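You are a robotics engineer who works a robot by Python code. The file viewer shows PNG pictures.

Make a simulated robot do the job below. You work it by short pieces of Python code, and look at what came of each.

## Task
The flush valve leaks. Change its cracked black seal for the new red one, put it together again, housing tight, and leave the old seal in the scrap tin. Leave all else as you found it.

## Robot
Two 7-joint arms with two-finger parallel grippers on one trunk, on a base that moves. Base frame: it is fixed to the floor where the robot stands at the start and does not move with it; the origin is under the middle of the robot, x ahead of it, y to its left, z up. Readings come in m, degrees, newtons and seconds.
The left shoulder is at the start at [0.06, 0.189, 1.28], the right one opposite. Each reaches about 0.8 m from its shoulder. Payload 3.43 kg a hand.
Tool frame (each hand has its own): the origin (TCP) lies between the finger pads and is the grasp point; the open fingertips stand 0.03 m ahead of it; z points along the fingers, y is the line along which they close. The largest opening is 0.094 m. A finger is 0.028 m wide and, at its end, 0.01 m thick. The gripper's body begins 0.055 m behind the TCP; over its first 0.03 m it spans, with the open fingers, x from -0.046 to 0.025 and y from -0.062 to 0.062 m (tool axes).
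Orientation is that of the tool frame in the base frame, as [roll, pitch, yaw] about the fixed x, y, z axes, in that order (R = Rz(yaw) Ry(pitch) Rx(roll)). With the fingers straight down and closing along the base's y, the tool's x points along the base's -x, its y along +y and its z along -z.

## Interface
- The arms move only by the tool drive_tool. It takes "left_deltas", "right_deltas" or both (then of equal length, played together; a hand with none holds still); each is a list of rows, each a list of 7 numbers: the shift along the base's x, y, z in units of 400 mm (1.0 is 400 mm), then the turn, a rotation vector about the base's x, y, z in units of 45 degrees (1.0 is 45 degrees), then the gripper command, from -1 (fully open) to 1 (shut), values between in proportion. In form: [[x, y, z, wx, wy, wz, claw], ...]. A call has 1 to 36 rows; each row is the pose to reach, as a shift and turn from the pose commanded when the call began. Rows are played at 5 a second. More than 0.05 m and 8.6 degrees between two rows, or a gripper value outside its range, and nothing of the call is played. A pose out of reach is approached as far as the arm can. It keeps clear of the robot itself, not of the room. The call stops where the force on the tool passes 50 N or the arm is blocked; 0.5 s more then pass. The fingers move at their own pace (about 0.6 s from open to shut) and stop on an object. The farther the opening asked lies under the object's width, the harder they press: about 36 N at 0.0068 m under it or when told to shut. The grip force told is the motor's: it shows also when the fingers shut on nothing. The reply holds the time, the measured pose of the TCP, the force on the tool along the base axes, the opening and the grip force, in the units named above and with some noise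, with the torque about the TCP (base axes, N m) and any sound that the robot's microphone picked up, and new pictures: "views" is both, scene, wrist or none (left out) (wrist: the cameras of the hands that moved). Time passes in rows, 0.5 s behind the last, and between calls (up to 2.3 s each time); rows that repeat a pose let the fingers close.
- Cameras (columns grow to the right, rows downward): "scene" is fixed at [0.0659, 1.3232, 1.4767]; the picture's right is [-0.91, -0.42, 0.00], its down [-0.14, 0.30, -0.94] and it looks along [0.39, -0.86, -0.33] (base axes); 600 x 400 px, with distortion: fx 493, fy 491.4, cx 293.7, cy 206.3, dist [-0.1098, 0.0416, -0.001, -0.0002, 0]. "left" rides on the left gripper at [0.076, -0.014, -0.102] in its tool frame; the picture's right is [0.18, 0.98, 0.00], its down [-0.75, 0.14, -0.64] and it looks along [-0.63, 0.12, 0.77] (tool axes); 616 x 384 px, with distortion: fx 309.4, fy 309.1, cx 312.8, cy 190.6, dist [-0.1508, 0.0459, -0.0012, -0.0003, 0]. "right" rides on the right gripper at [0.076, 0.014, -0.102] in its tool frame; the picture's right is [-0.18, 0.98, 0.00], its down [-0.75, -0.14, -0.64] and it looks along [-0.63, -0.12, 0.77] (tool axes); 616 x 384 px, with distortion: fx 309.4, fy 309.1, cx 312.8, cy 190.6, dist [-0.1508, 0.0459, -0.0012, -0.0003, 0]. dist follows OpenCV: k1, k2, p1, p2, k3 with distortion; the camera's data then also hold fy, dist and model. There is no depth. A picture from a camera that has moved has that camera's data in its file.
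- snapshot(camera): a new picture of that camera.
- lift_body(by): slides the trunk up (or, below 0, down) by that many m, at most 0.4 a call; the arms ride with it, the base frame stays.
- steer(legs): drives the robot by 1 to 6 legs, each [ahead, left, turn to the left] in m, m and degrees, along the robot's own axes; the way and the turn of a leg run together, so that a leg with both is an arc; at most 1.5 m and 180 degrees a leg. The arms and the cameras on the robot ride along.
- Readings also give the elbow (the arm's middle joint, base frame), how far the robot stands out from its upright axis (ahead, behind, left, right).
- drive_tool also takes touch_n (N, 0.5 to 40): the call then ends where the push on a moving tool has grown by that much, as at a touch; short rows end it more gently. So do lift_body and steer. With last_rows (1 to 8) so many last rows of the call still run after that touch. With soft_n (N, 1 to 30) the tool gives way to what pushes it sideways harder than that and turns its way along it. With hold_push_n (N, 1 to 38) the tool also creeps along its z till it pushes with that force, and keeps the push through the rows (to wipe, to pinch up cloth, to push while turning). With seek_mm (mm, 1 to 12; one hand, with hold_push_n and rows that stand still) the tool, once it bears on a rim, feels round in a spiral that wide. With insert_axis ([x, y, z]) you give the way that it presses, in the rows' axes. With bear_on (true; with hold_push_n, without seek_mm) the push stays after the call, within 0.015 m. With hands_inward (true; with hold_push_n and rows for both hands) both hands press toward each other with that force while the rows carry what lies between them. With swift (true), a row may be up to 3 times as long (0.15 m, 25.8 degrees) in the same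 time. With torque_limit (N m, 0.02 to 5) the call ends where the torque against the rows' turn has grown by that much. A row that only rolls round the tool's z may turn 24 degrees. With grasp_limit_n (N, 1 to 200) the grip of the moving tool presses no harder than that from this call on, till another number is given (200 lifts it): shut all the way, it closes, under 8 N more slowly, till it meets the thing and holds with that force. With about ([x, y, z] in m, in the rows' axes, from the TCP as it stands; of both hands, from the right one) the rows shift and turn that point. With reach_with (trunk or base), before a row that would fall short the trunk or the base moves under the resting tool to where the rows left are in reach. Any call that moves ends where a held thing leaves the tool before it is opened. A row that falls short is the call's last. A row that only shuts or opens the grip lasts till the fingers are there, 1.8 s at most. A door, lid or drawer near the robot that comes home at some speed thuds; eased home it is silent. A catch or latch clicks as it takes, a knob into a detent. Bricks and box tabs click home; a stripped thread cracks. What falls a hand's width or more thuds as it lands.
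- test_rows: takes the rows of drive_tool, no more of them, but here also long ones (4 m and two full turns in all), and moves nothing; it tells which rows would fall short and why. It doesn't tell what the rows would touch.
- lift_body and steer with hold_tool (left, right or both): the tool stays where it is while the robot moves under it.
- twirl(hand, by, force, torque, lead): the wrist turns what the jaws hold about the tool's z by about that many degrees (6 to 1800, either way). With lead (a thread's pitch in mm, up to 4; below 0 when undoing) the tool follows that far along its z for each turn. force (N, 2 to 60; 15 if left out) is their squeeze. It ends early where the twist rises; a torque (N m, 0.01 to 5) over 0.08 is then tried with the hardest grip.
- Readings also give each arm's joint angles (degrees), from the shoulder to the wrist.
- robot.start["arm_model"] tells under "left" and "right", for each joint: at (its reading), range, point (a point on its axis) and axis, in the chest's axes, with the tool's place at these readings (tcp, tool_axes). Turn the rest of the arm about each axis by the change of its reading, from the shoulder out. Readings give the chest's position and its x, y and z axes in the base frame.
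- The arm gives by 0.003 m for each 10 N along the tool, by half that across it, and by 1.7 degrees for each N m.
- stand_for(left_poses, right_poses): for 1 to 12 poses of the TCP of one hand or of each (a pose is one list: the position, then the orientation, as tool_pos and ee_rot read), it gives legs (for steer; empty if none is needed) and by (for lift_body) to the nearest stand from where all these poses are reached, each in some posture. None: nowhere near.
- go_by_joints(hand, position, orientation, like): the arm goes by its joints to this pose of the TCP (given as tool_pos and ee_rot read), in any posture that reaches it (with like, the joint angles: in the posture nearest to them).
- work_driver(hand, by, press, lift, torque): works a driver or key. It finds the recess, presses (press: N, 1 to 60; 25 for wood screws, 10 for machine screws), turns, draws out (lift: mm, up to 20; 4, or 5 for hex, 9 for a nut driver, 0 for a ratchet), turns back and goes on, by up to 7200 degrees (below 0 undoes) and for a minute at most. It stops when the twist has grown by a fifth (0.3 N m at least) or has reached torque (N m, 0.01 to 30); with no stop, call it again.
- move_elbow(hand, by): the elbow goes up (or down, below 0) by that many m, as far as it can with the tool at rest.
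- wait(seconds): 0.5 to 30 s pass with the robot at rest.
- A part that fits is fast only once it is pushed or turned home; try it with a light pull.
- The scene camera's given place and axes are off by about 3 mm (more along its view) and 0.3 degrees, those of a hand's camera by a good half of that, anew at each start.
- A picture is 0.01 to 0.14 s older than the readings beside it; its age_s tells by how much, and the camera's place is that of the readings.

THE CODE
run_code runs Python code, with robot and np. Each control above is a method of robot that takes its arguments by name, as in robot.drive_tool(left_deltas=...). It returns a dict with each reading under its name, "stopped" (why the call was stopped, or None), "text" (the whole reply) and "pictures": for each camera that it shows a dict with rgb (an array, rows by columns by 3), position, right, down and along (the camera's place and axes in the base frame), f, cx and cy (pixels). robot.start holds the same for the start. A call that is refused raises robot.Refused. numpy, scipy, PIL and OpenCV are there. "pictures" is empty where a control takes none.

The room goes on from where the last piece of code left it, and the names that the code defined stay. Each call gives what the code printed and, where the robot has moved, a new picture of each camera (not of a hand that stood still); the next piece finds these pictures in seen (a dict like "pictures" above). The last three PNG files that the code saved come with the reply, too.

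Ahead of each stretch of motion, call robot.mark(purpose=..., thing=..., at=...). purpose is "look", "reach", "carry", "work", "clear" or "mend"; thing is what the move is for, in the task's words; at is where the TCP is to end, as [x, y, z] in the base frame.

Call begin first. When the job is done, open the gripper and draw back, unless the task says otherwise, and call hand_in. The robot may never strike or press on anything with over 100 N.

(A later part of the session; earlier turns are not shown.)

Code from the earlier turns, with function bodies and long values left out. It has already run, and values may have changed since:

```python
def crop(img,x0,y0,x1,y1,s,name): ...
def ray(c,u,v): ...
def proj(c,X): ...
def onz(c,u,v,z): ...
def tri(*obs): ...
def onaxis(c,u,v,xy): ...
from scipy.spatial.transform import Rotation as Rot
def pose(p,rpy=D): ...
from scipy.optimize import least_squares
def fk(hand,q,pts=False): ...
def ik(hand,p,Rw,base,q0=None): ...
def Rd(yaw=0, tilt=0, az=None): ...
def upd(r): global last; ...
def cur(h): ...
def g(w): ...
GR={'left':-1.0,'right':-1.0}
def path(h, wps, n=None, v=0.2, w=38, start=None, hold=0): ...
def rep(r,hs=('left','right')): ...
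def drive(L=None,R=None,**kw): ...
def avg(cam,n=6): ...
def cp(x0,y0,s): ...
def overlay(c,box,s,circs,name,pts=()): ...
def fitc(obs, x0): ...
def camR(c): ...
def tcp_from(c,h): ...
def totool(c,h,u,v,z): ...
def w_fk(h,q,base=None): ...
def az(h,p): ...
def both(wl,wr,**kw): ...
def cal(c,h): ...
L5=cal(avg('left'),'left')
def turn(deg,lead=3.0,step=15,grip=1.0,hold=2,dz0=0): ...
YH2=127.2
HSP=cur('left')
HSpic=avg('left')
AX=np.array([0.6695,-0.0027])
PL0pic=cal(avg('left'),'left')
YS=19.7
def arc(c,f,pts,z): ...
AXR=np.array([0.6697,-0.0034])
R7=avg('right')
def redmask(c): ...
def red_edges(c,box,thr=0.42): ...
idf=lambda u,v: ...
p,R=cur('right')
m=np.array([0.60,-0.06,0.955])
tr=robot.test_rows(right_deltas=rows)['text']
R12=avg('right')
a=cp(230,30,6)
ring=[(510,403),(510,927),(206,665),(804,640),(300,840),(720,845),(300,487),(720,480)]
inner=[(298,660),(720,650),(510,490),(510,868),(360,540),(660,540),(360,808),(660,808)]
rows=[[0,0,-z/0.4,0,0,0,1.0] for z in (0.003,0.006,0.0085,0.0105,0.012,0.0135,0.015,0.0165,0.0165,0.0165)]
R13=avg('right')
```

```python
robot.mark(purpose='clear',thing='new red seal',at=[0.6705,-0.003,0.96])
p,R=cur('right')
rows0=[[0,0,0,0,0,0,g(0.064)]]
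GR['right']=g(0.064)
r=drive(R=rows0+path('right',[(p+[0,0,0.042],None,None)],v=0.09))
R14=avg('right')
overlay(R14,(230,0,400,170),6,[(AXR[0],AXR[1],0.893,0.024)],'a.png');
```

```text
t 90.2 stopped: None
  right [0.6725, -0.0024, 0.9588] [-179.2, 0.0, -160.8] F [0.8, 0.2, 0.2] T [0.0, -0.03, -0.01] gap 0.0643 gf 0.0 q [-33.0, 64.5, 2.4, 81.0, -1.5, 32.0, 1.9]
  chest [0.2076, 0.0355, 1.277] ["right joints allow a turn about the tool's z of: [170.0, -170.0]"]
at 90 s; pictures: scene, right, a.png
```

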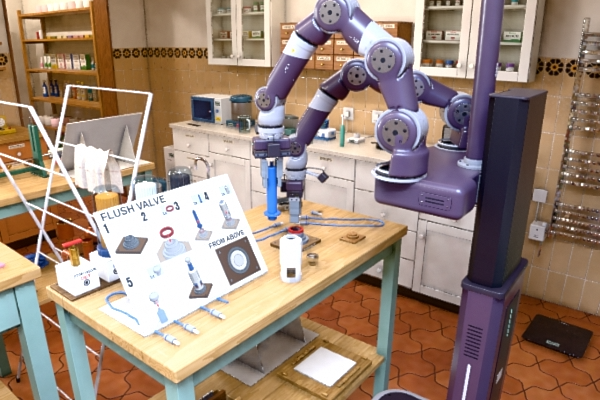

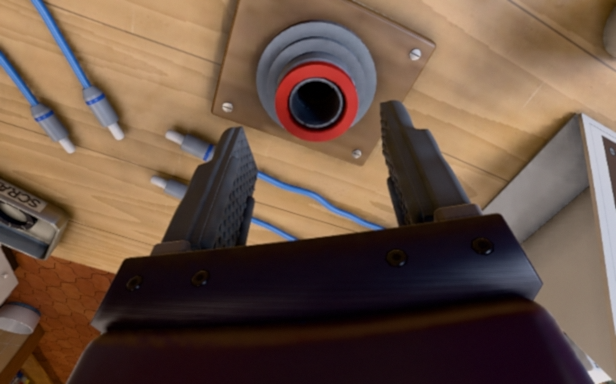

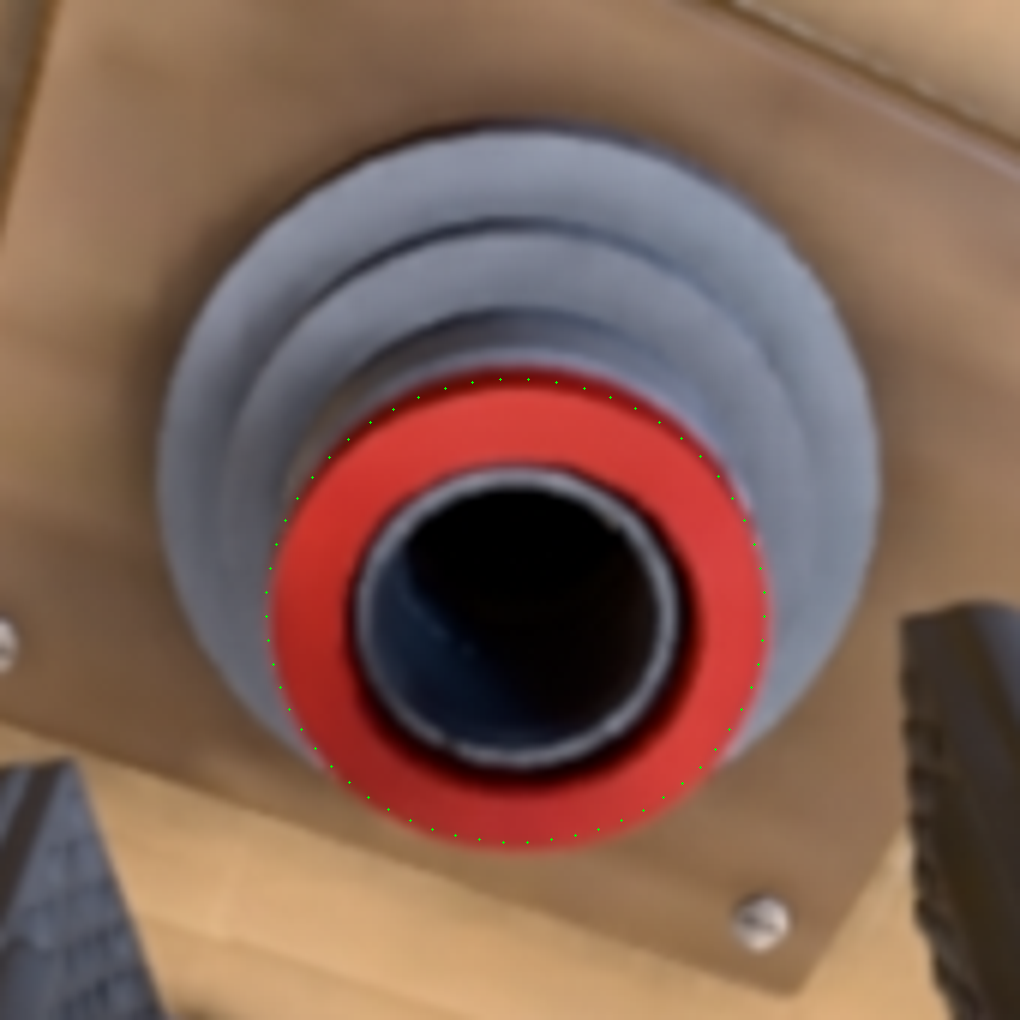

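```python
RW=np.array([0.535,-0.19,1.06])
rowsL,rowsR=both([([0.662,0.11,1.105],None,None),([0.6685,0.012,1.07],None,None),([0.6697,-0.002,1.031],Rd(YH2),None)],
                 [([0.60,-0.10,1.01],Rd(9),None),(RW,Rd(az('right',RW)),-1.0)],v=0.13)
tr=robot.test_rows(left_deltas=rowsL,right_deltas=rowsR)['text'];print(len(rowsL),tr)
pl=np.array(rowsL)[:,:3]*.4+cur('left')[0];pr=np.array(rowsR)[:,:3]*.4+cur('right')[0]
print(np.linalg.norm(pl[:,:2]+[0.046,-0.06]-pr[:,:2],axis=1))
robot.mark(purpose='carry',thing='flush valve tube',at=[0.6697,-0.002,1.004])
r=drive(L=rowsL+[rowsL[-1]],R=rowsR+[rowsR[-1]])
L7=cal(avg('left'),'left')
overlay(L7,(240,0,390,130),7,[(AX[0],AX[1],0.893,0.024),(AX[0],AX[1],0.861,0.040)],'a.png');
crop(avg('scene')['rgb'],275,200,320,250,18,'b.png')
```

```text
11 every row is in reach
[0.1341 0.135  0.1385 0.1448 0.1521 0.1595 0.1699 0.1851 0.2038 0.2168 0.2214]
t 93.3 stopped: None
  left [0.6723, -0.0, 1.0296] [179.9, -0.3, -52.8] F [-0.9, 0.2, -0.6] T [-0.01, -0.01, -0.02] gap 0.0268 gf 35.7 q [-16.2, 35.7, 26.0, 87.7, 0.3, 30.3, 156.4]
  right [0.5325, -0.1887, 1.0606] [179.6, 0.2, 175.2] F [-0.6, -0.4, -0.6] T [0.03, -0.04, -0.02] gap 0.0926 gf 0.1 q [-8.1, 27.3, 13.0, 123.6, 1.5, 15.9, -1.8]
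  chest [0.2074, 0.0331, 1.2763] ["left joints allow a turn about the tool's z of: [320.0, -10.0]", "right joints allow a turn about the tool's z of: [170.0, -170.0]"]
at 93 s; pictures: scene, right, left, a.png, b.png
```

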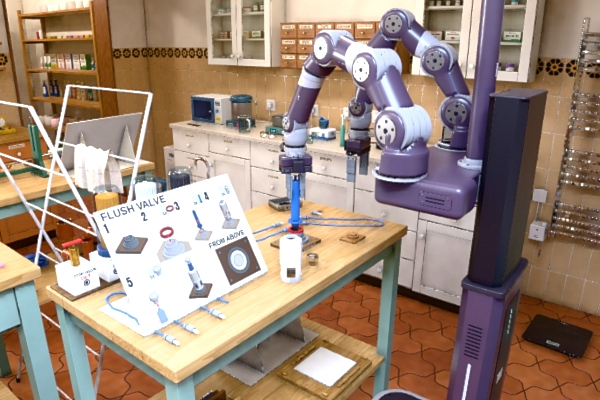

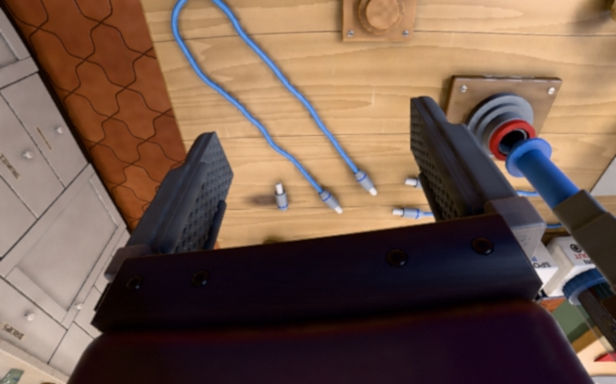

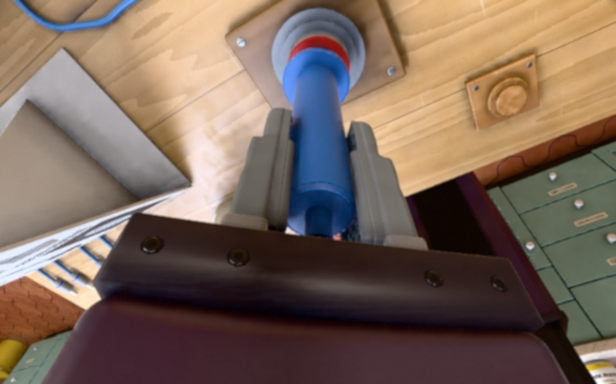

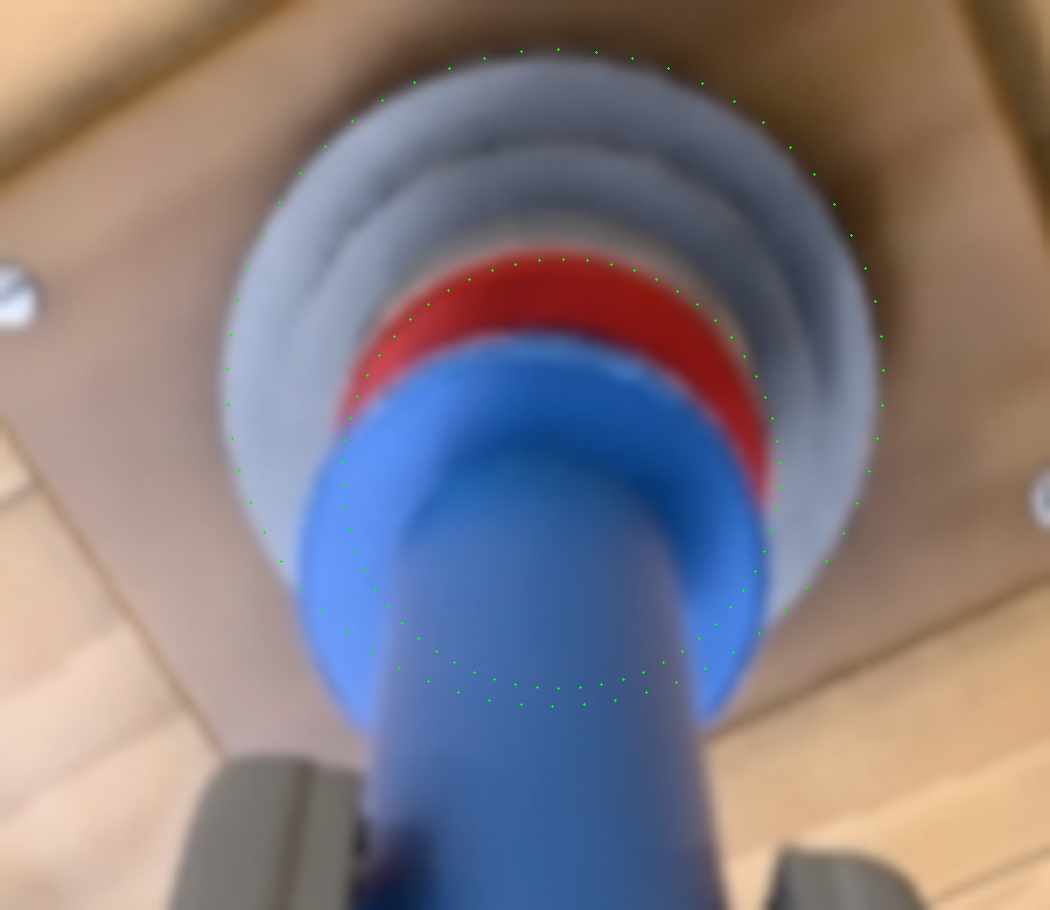

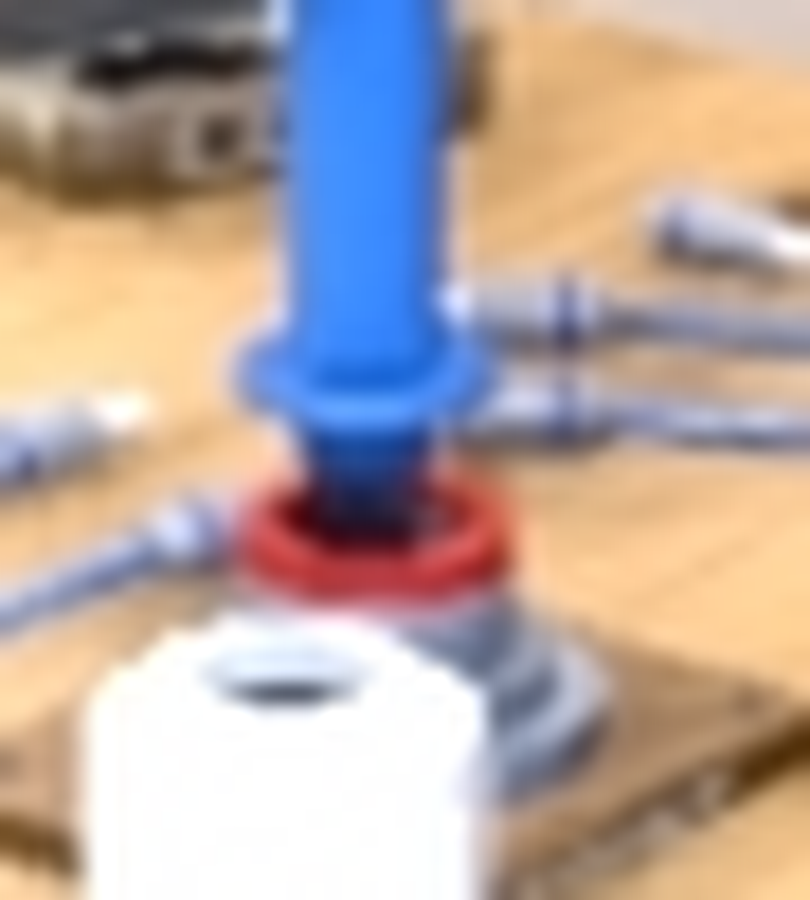

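```python
a=cp(240,0,7);b=cp(200,0,4)
discL7=[(300,580),(535,330),(770,575),(360,415),(710,410),(350,715),(715,715)]
baseL7=[(222,390),(552,55),(878,370),(320,155),(790,155),(270,560),(830,560)]
disc0=[(332,325),(468,189),(601,330),(375,230),(565,235),(368,415),(570,410)]
base0=[(266,255),(470,47),(672,250),(325,110),(615,108),(310,375),(630,370)]
zd=0.897
d7=arc(L7,a,discL7,zd+1.0296-1.0039)[0];b7=arc(L7,a,baseL7,0.861)[0];d0=arc(PL0pic,b,disc0,zd)[0];b0=arc(PL0pic,b,base0,0.861)[0]
print(d7,b7,d0,b0,'now',d7-b7,'then',d0-b0)
```

```text
[ 0.6718 -0.0005  0.0234] [ 0.6692 -0.0017  0.0402] [ 0.6692 -0.0003  0.0235] [ 0.6689 -0.0012  0.04  ] now [ 0.0027  0.0012 -0.0168] then [ 0.0003  0.0009 -0.0165]
at 93 s; pictures: none, as the robot has not moved
```

```python
robot.mark(purpose='work',thing='flush valve tube',at=[0.6697,-0.001,1.004])
dx,dy=-0.0026,-0.001
rows=[[dx/.4,dy/.4,-0.002/.4,0,0,0,1.0]]+[[dx/.4,dy/.4,-z/0.4,0,0,0,1.0] for z in (0.005,0.009,0.013,0.017,0.021,0.024,0.0265,0.0285,0.030,0.0315,0.0315)]
r=drive(L=rows,touch_n=10)
L8=cal(avg('left'),'left')
crop(L8['rgb'],200,0,440,260,4,'a.png')
crop(avg('scene')['rgb'],275,200,320,250,18,'b.png')
```

```text
t 96.2 stopped: stopped in row 12 (left hand): the force on the tool changed by as much as was asked; the commanded pose now lies on the row's line, as far along as the tool got
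  left [0.6689, -0.002, 1.005] [180.0, 0.0, -52.6] F [0.5, 0.5, -1.6] T [-0.04, -0.04, -0.01] gap 0.0268 gf 35.8 q [-16.5, 38.7, 27.2, 86.3, 0.0, 27.6, 157.0]
  chest [0.2074, 0.033, 1.2762] ["left joints allow a turn about the tool's z of: [330.0, -10.0]", "stopped in row 12 (left hand): the force on the tool changed by as much as was asked; the commanded pose now lies on the row's line, as far along as the tool got"]
at 96 s; pictures: scene, left, a.png, b.png
```

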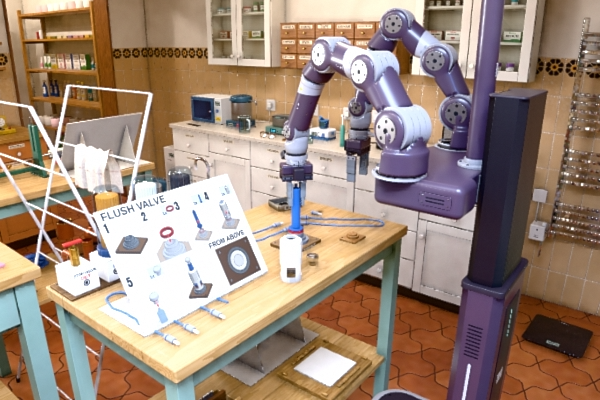

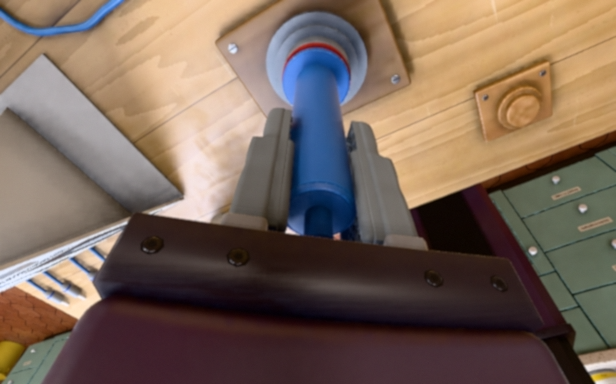

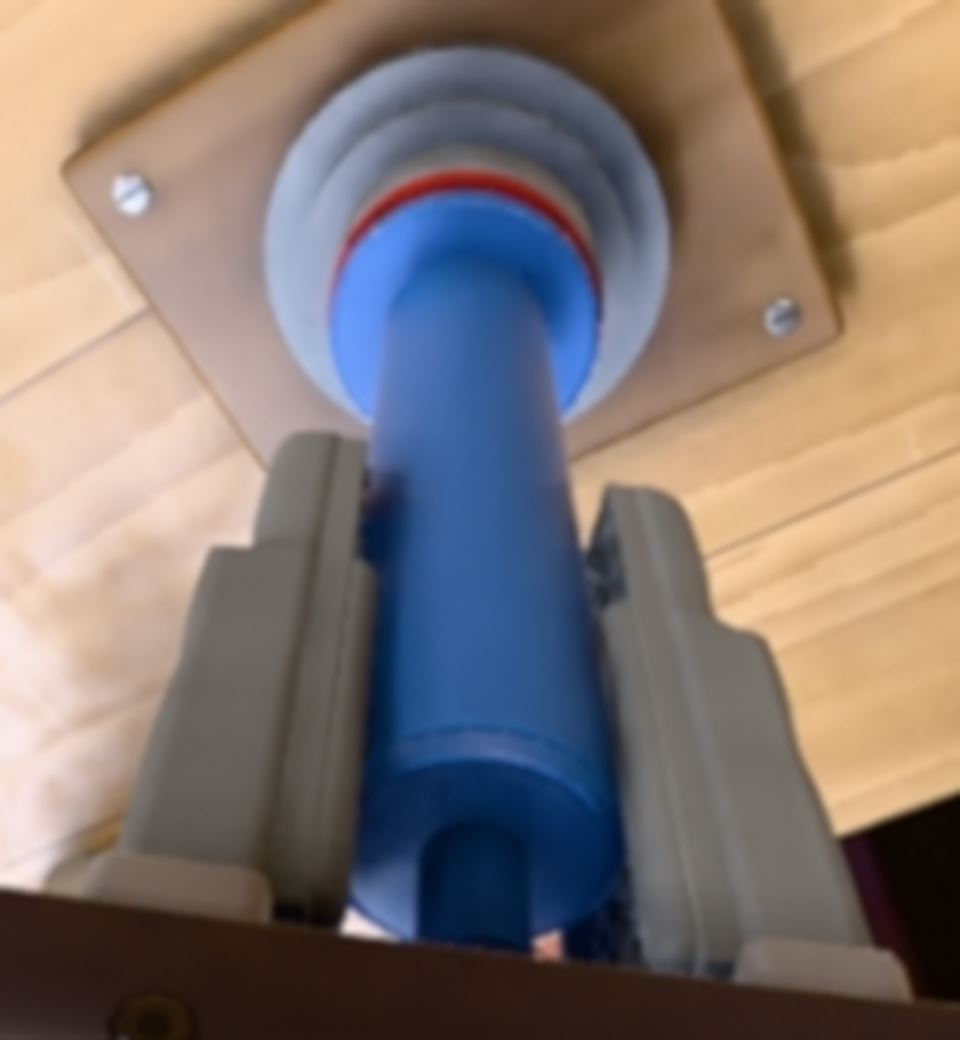

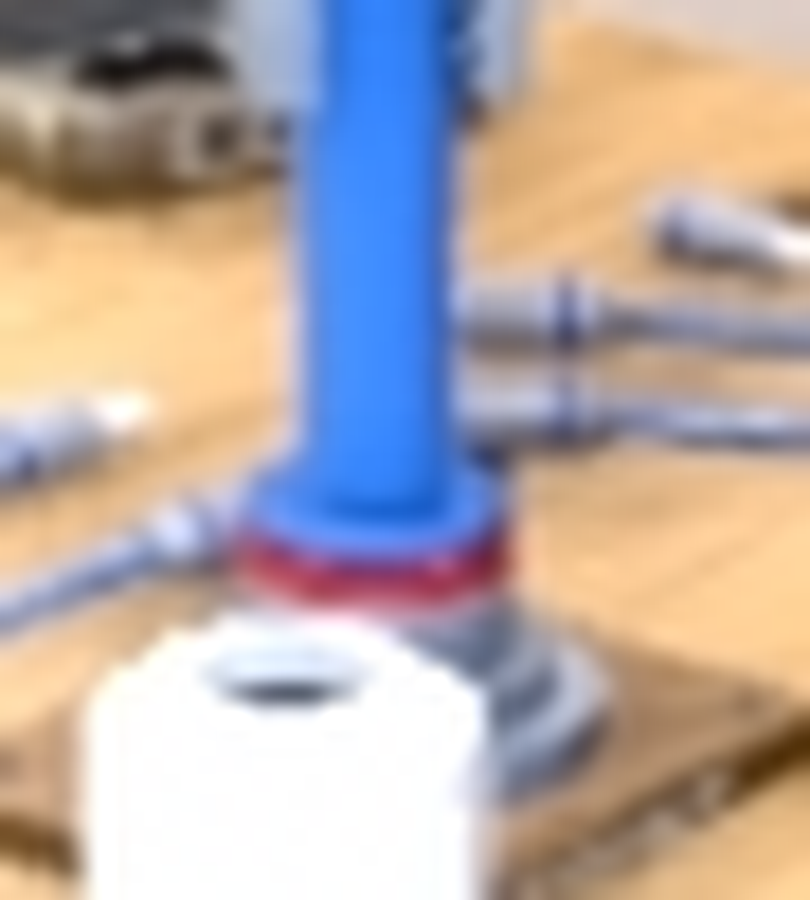

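```python
r=upd(robot.wait(seconds=1.0));rep(r,['left'])
r=drive(L=[[0,0,0.002/.4,0,0,0,1.0]]*4)
```

```text
t 97.2 stopped: None
  left [0.6689, -0.002, 1.005] [180.0, 0.0, -52.6] F [-0.2, -1.4, -0.4] T [-0.07, 0.0, 0.0] gap 0.0268 gf 35.7 q [-16.5, 38.8, 27.2, 86.3, 0.1, 27.6, 156.9]
  chest [0.2074, 0.0331, 1.2763] []
t 98.0 stopped: None
  left [0.6693, -0.002, 1.0056] [180.0, 0.0, -52.6] F [0.2, 0.1, -0.2] T [-0.04, -0.06, 0.03] gap 0.0268 gf 36.0 q [-16.6, 38.5, 27.2, 86.5, 0.0, 27.7, 157.1]
  chest [0.2075, 0.0331, 1.2763] ["left joints allow a turn about the tool's z of: [330.0, -10.0]"]
at 98 s; pictures: scene
```

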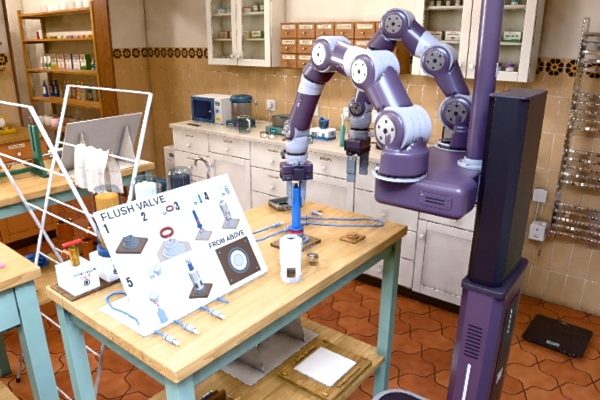

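```python
rows=[[0,0,-z/0.4,0,0,0,1.0] for z in (0.003,0.006,0.009,0.009,0.009)]
r=drive(L=rows)
```

```text
t 99.1 stopped: None
  left [0.6685, -0.0024, 1.0051] [180.0, -0.1, -52.6] F [-4.0, 1.7, 16.9] T [0.01, 0.12, -0.02] gap 0.0268 gf 35.7 q [-16.4, 39.2, 27.1, 85.9, 0.2, 27.7, 156.7]
  chest [0.2049, 0.0343, 1.2784] ["left joints allow a turn about the tool's z of: [330.0, -10.0]"]
at 99 s; pictures: scene
```

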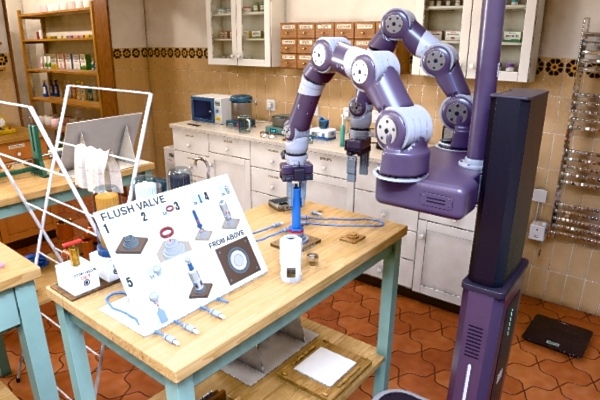

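```python
robot.mark(purpose='clear',thing='flush valve tube',at=[0.669,-0.002,1.085])
rows0=[[0,0,0.0065/.4,0,0,0,1.0],[0,0,0.0065/.4,0,0,0,1.0],[0,0,0.0065/.4,0,0,0,g(0.05)]]
p,R=cur('left');GR['left']=g(0.05)
hp=HSP[0]
rows=path('left',[(p+[0,0,0.05],None,None),(p+[-0.004,0.008,0.085],None,g(0.06)),([0.625,0.12,1.085],None,g(0.08)),([hp[0]+0.002,hp[1]-0.004,1.035],Rd(YH2),None),([hp[0],hp[1],1.005],Rd(YH2),None)],v=0.16)
rows=[[x[0],x[1],x[2]+0.0065/.4]+x[3:] for x in rows]
rows=rows0+rows
tr=robot.test_rows(left_deltas=rows)['text'];print(len(rows),tr)
robot.mark(purpose='reach',thing='flush valve housing',at=hp.tolist())
r=drive(L=rows)
L9=cal(avg('left'),'left');HSc=cal(HSpic,'left')
overlay(L9,(230,0,400,200),5,[(hp[0],hp[1],0.9654,0.015),(hp[0],hp[1],0.955,0.029)],'a.png');
overlay(HSc,(230,20,400,220),5,[(hp[0],hp[1],0.9654,0.015),(hp[0],hp[1],0.955,0.029)],'b.png');
crop(avg('right')['rgb'],440,60,616,260,5,'c.png')
```

```text
16 every row is in reach
t 103.0 stopped: None
  left [0.5848, 0.219, 1.0042] [179.7, -0.1, -52.8] F [0.3, -0.2, 0.4] T [0.03, -0.02, 0.02] gap 0.0799 gf 0.0 q [16.0, 19.6, 41.2, 111.9, 0.6, 7.3, 123.8]
  chest [0.2066, 0.0338, 1.2768] ["left joints allow a turn about the tool's z of: [290.0, -50.0]"]
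at 103 s; pictures: scene, left, a.png, b.png, c.png
```

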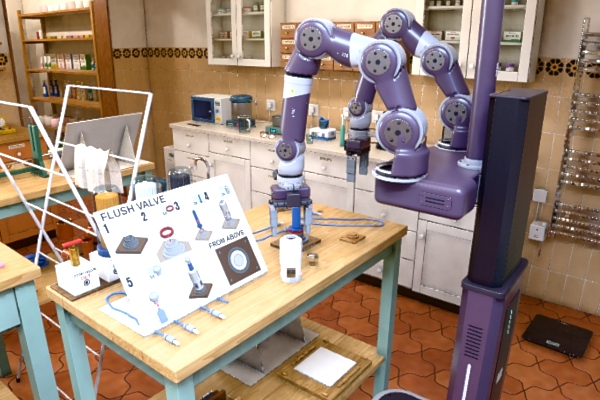

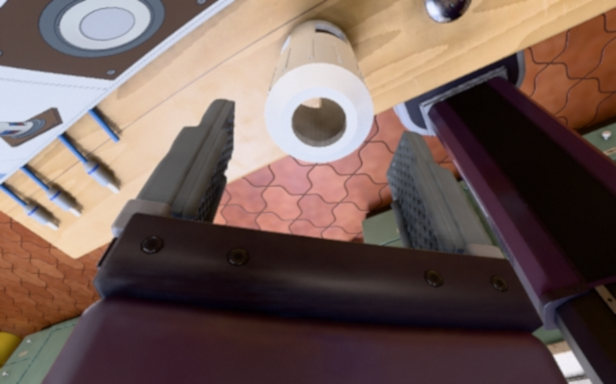

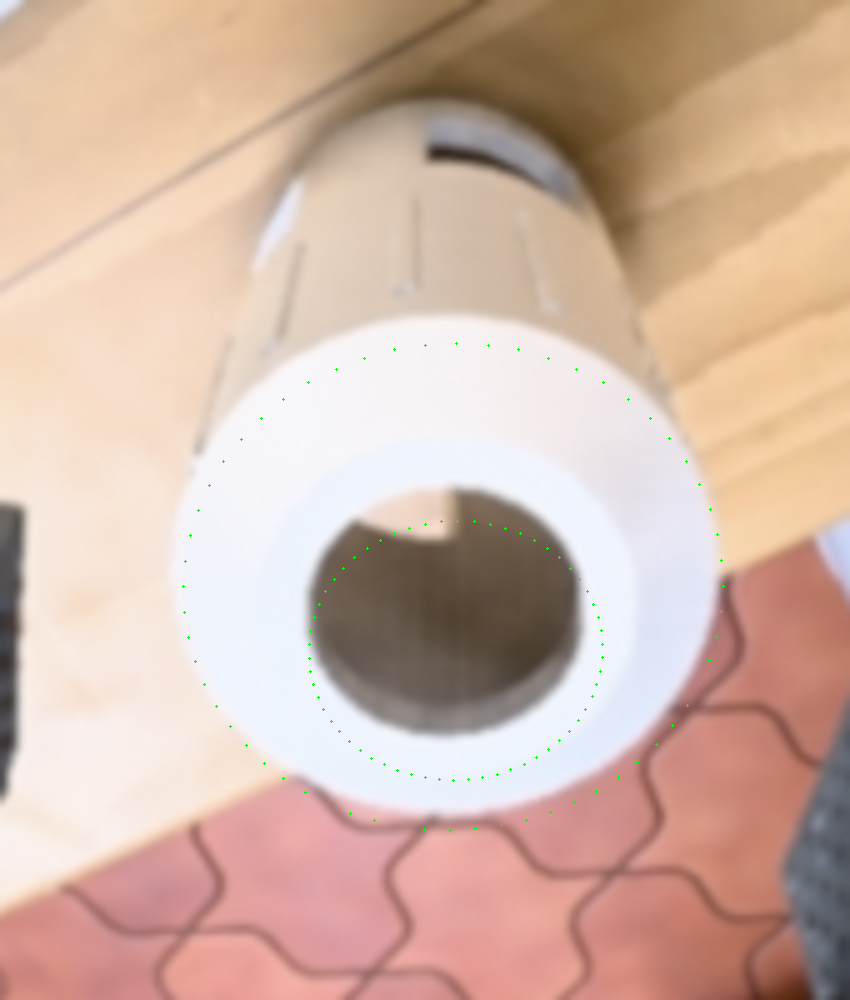

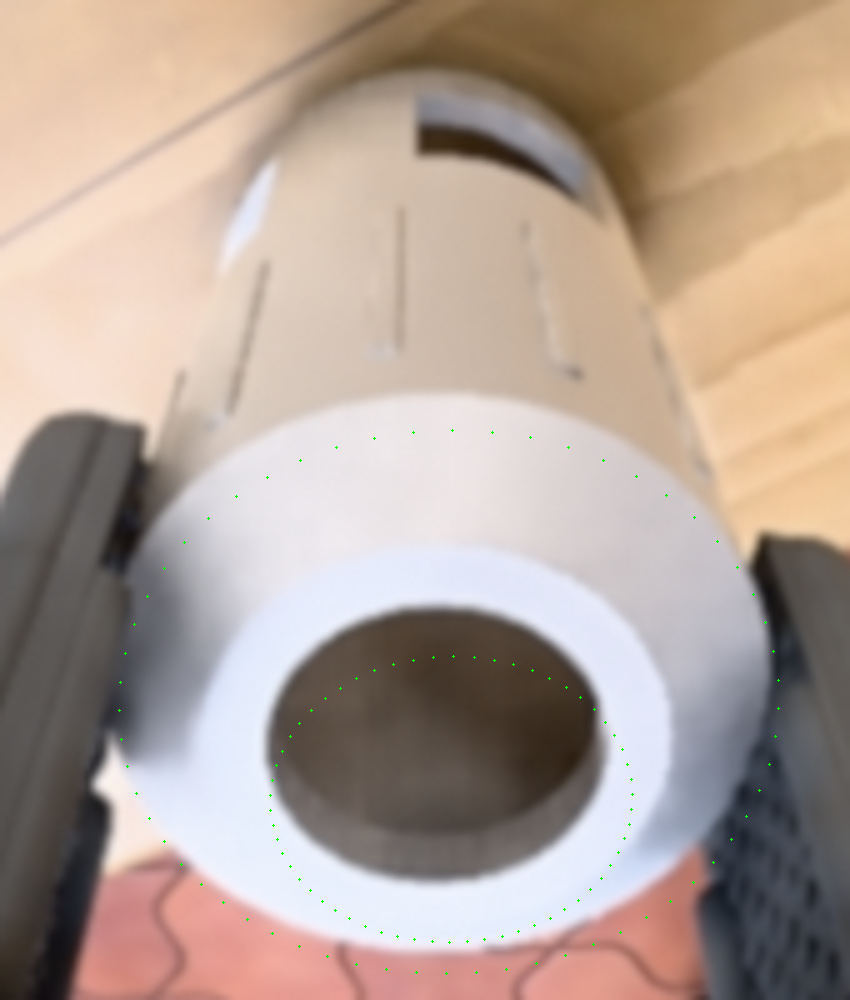

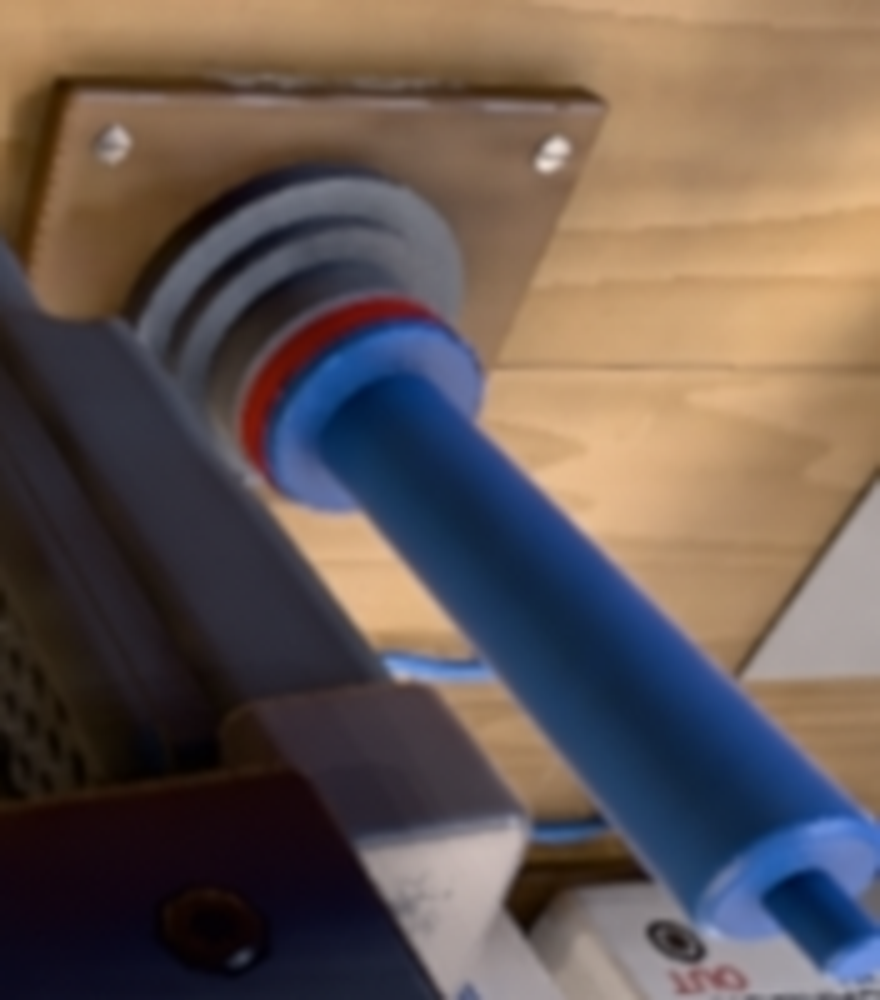

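```python
a=cp(230,0,5);b=cp(230,20,5)
h9=[(307,610),(582,610),(447,486),(445,734),(348,523),(543,523),(347,697),(542,697)]
hS=[(265,745),(605,745),(438,605),(435,882),(315,646),(556,646),(314,842),(555,842)]
for z in (0.959,0.961,0.963,0.965): print(z,arc(L9,a,h9,z)[0],arc(HSc,b,hS,z)[0])
print(tcp_from(HSpic,'left'),HSP[0])
```

```text
0.959 [0.585  0.2164 0.0145] [0.5851 0.2168 0.0146]
0.961 [0.5858 0.2157 0.0143] [0.5862 0.2158 0.0143]
0.963 [0.5866 0.2151 0.0141] [0.5873 0.2149 0.014 ]
0.965 [0.5874 0.2144 0.0139] [0.5884 0.2139 0.0138]
(array([0.5853, 0.2163, 0.9642]), array([-179.9949,   -0.1224,  -52.7258])) [0.5833 0.2166 0.9654]
at 103 s; pictures: none, as the robot has not moved
```

```python
def curc(h):
    c=robot.snapshot(camera=h)['pictures'][h];p,e=tcp_from(c,h)
    return p,Rot.from_euler('xyz',e,degrees=True).as_matrix()
st=curc('left');print(st[0])
tg=tcp_from(HSpic,'left')[0]
rows=path('left',[(tg+[0,0,0.0005],Rd(YH2),g(0.074))],v=0.07,start=st)
rows+=[rows[-1][:6]+[1.0]]*3
r=drive(L=rows)
L10=cal(avg('left'),'left');print(curc('left')[0])
crop(L10['rgb'],230,20,400,220,5,'a.png')
```

```text
[0.5848 0.2184 1.0036]
t 105.3 stopped: None
  left [0.5843, 0.2166, 0.9652] [179.8, -0.4, -53.2] F [0.1, -0.8, -0.4] T [-0.01, -0.02, 0.01] gap 0.0574 gf 36.1 q [15.7, 23.2, 49.1, 104.2, 5.5, 3.4, 118.8]
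  chest [0.2068, 0.0338, 1.2764] ["left joints allow a turn about the tool's z of: [360.0, -210.0]"]
[0.583  0.2165 0.9646]
at 105 s; pictures: scene, left, a.png
```

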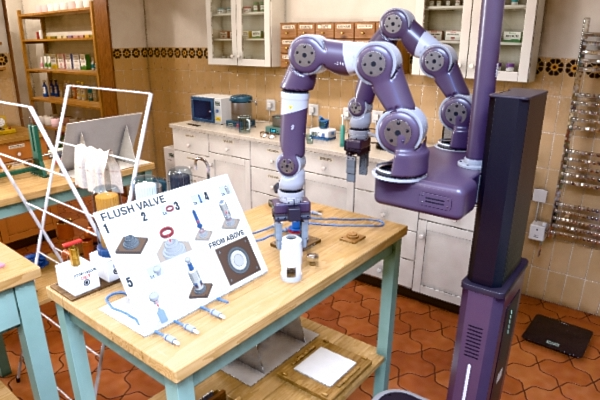

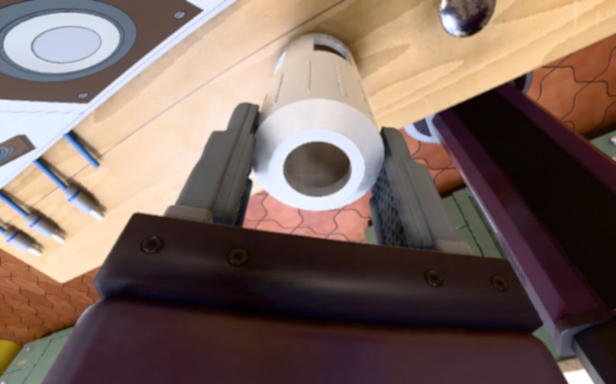

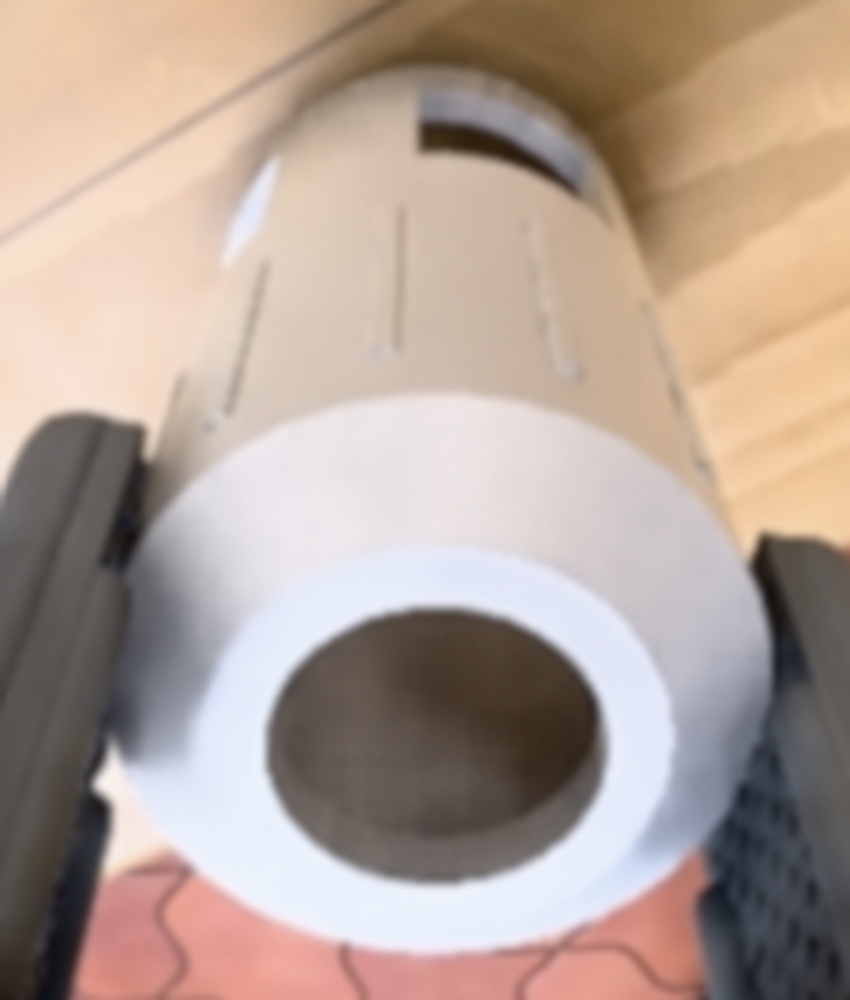

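```python
robot.mark(purpose='carry',thing='flush valve housing',at=[0.6695,-0.003,1.007])
p,R=cur('left')
rows=path('left',[(p+[0,0,0.07],None,None),([0.615,0.135,1.165],Rd(YH2),None),([0.662,0.018,1.20],None,None),([0.6695,-0.003,1.183],None,None),([0.6695,-0.003,1.12],None,None),([0.6695,-0.003,1.048],Rd(YH2),None)],v=0.13,hold=1)
tr=robot.test_rows(left_deltas=rows)['text'];print(len(rows),tr)
print((np.array(rows)[:,:3]*.4+p)[6:18])
```

```text
24 every row is in reach
[[ 0.5941  0.1902  1.1082]
 [ 0.6003  0.1736  1.1304]
 [ 0.6071  0.1556  1.1492]
 [ 0.6139  0.1379  1.1632]
 [ 0.6212  0.1193  1.1733]
 [ 0.6304  0.0969  1.1828]
 [ 0.6404  0.0725  1.1909]
 [ 0.6504  0.0478  1.1968]
 [ 0.6594  0.0248  1.1998]
 [ 0.6677  0.002   1.1917]
 [ 0.6695 -0.003   1.1708]
 [ 0.6695 -0.003   1.1446]]
at 105 s; pictures: scene
```

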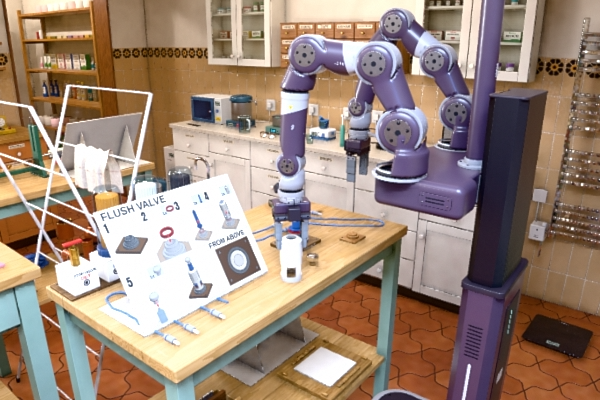

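```python
r=drive(L=rows)
L11=cal(avg('left'),'left');print(curc('left')[0])
overlay(L11,(230,0,400,220),5,[(AX[0],AX[1],0.861,0.04),(AX[0],AX[1],1.044,0.005)],'a.png');
crop(avg('scene')['rgb'],270,165,325,255,11,'b.png')
crop(avg('right')['rgb'],440,60,616,260,5,'c.png')
```

```text
t 110.2 stopped: None
  left [0.6695, -0.0033, 1.0478] [-179.6, 0.1, -52.6] F [0.7, 0.1, -1.4] T [0.02, 0.02, 0.0] gap 0.0574 gf 36.4 q [-17.0, 32.0, 28.1, 86.5, -0.7, 33.2, 158.1]
  chest [0.208, 0.034, 1.2765] ["left joints allow a turn about the tool's z of: [330.0, -10.0]"]
[ 0.6698 -0.0038  1.0479]
at 110 s; pictures: scene, left, a.png, b.png, c.png
```

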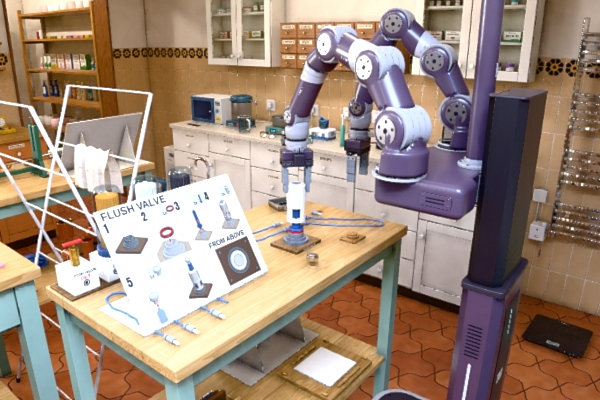

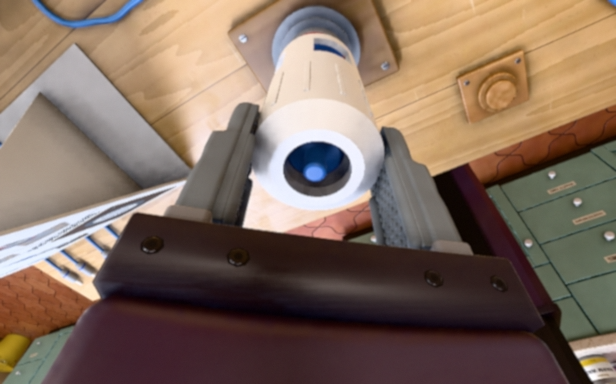

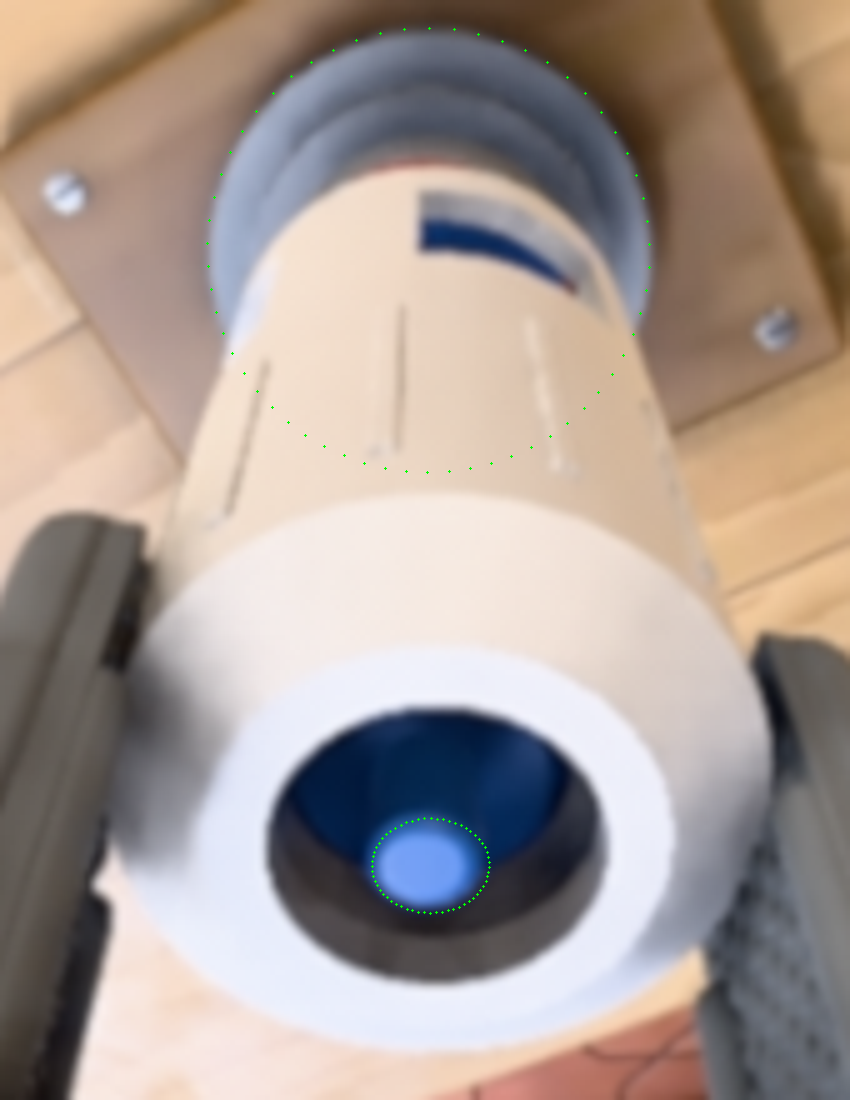

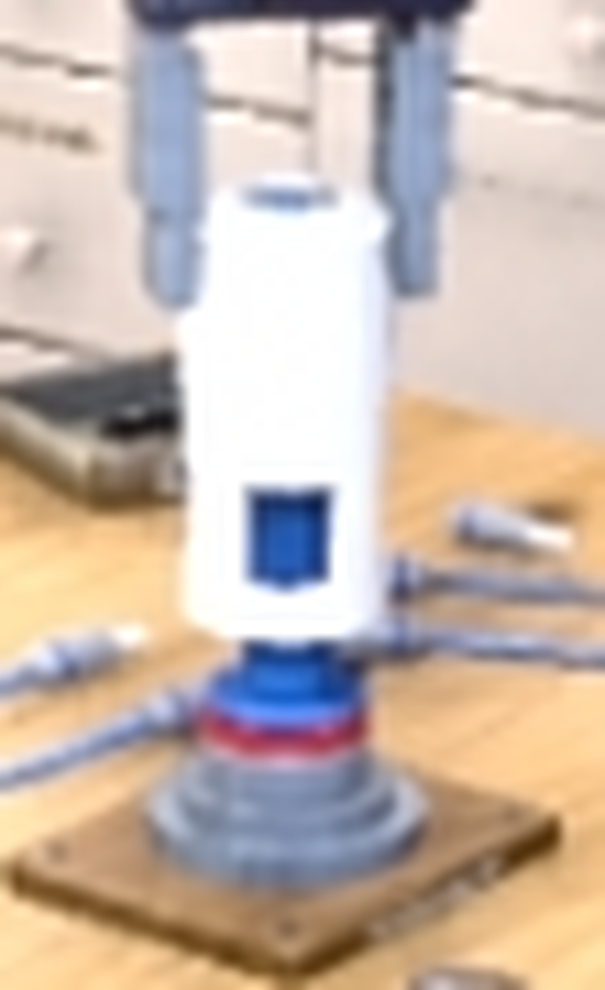

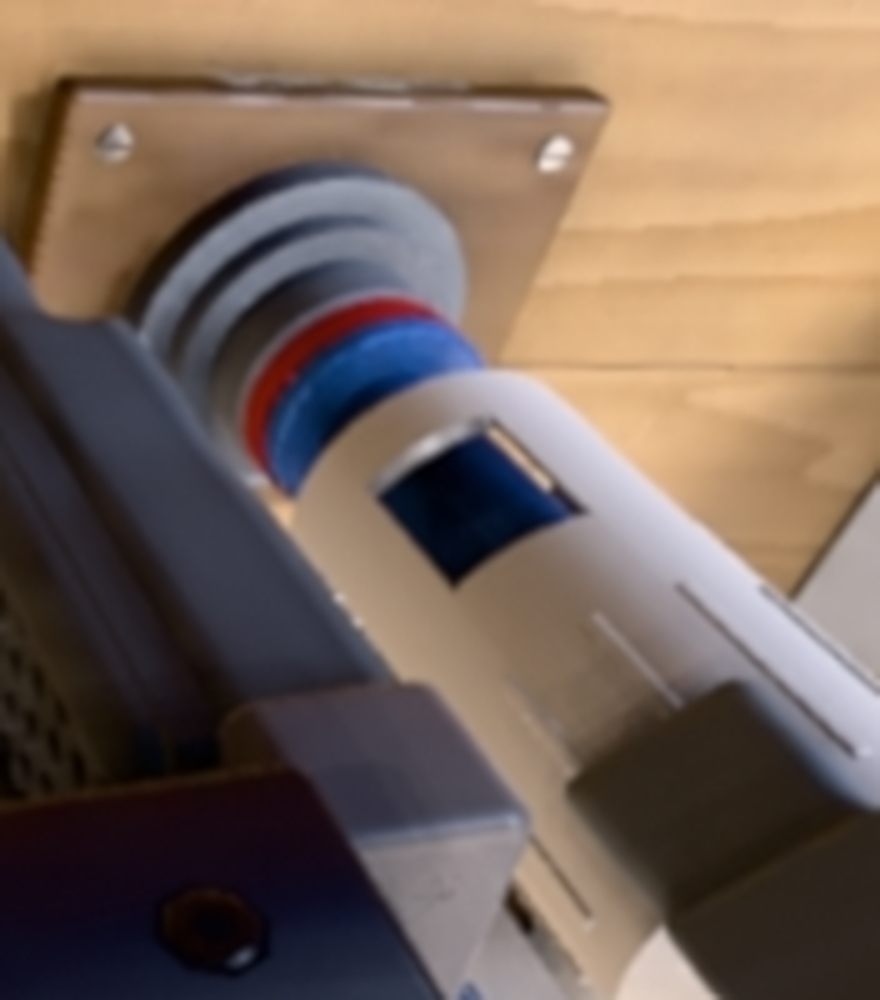

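```python
a=cp(230,0,5)
print('hole',arc(L11,a,[(266,845),(607,845),(438,707),(436,983),(316,747),(557,747),(315,943),(556,943)],1.0434)[0],'pin',onz(L11,*a(424,866),1.0435))
print('base',arc(L11,a,[(210,245),(650,245),(430,32),(275,98),(585,98)],0.861)[0])
def fixr(c,f,pts,z,r0):
    X=np.array([onz(c,*f(*p),z)[:2] for p in pts]);return least_squares(lambda q:np.linalg.norm(X-q,axis=1)-r0,AX).x
print('rim',fixr(L11,a,[(430,166),(340,187),(280,235),(520,187),(585,238)],0.9225,0.029))
b=cp(200,0,4)
print('L5 rim',fixr(L5,b,[(458,133),(385,152),(330,198),(530,152),(590,202)],0.869,0.029),'base',arc(L5,b,[(252,260),(672,260),(462,59),(312,125),(612,125)],0.861)[0])
```

```text
hole [ 0.6699 -0.0036  0.0145] pin [ 0.6697 -0.0021  1.0435]
base [ 0.6689 -0.0025  0.0399]
rim [ 0.6705 -0.0039]
L5 rim [ 0.669  -0.0017] base [ 0.6687 -0.0025  0.0399]
at 110 s; pictures: none, as the robot has not moved
```

```python
dx,dy=-0.0006,0.0015
zs=[0.002,0.006,0.010,0.014,0.018,0.022,0.026,0.030,0.034,0.038,0.041,0.044,0.046,0.048,0.050,0.052]
rows=[[dx/.4,dy/.4,-z/0.4,0,0,0,1.0] for z in zs]
r=drive(L=rows,touch_n=5)
L12=cal(avg('left'),'left');print(curc('left')[0])
crop(L12['rgb'],200,0,440,260,4,'a.png')
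crop(avg('scene')['rgb'],270,165,325,255,11,'b.png')
crop(avg('right')['rgb'],440,60,616,260,5,'c.png')
```

```text
t 114.0 stopped: stopped in row 16 (left hand): the force on the tool changed by as much as was asked; the commanded pose now lies on the row's line, as far along as the tool got
  left [0.6683, -0.0022, 0.9983] [-179.7, 0.1, -52.6] F [0.7, -0.1, -0.8] T [-0.01, 0.02, -0.01] gap 0.0574 gf 36.1 q [-16.8, 38.3, 30.4, 83.6, -0.7, 27.6, 158.0]
  chest [0.2083, 0.0341, 1.2765] ["left joints allow a turn about the tool's z of: [330.0, -10.0]", "stopped in row 16 (left hand): the force on the tool changed by as much as was asked; the commanded pose now lies on the row's line, as far along as the tool got"]
[ 0.6697 -0.0029  0.9981]
at 114 s; pictures: scene, left, a.png, b.png, c.png
```

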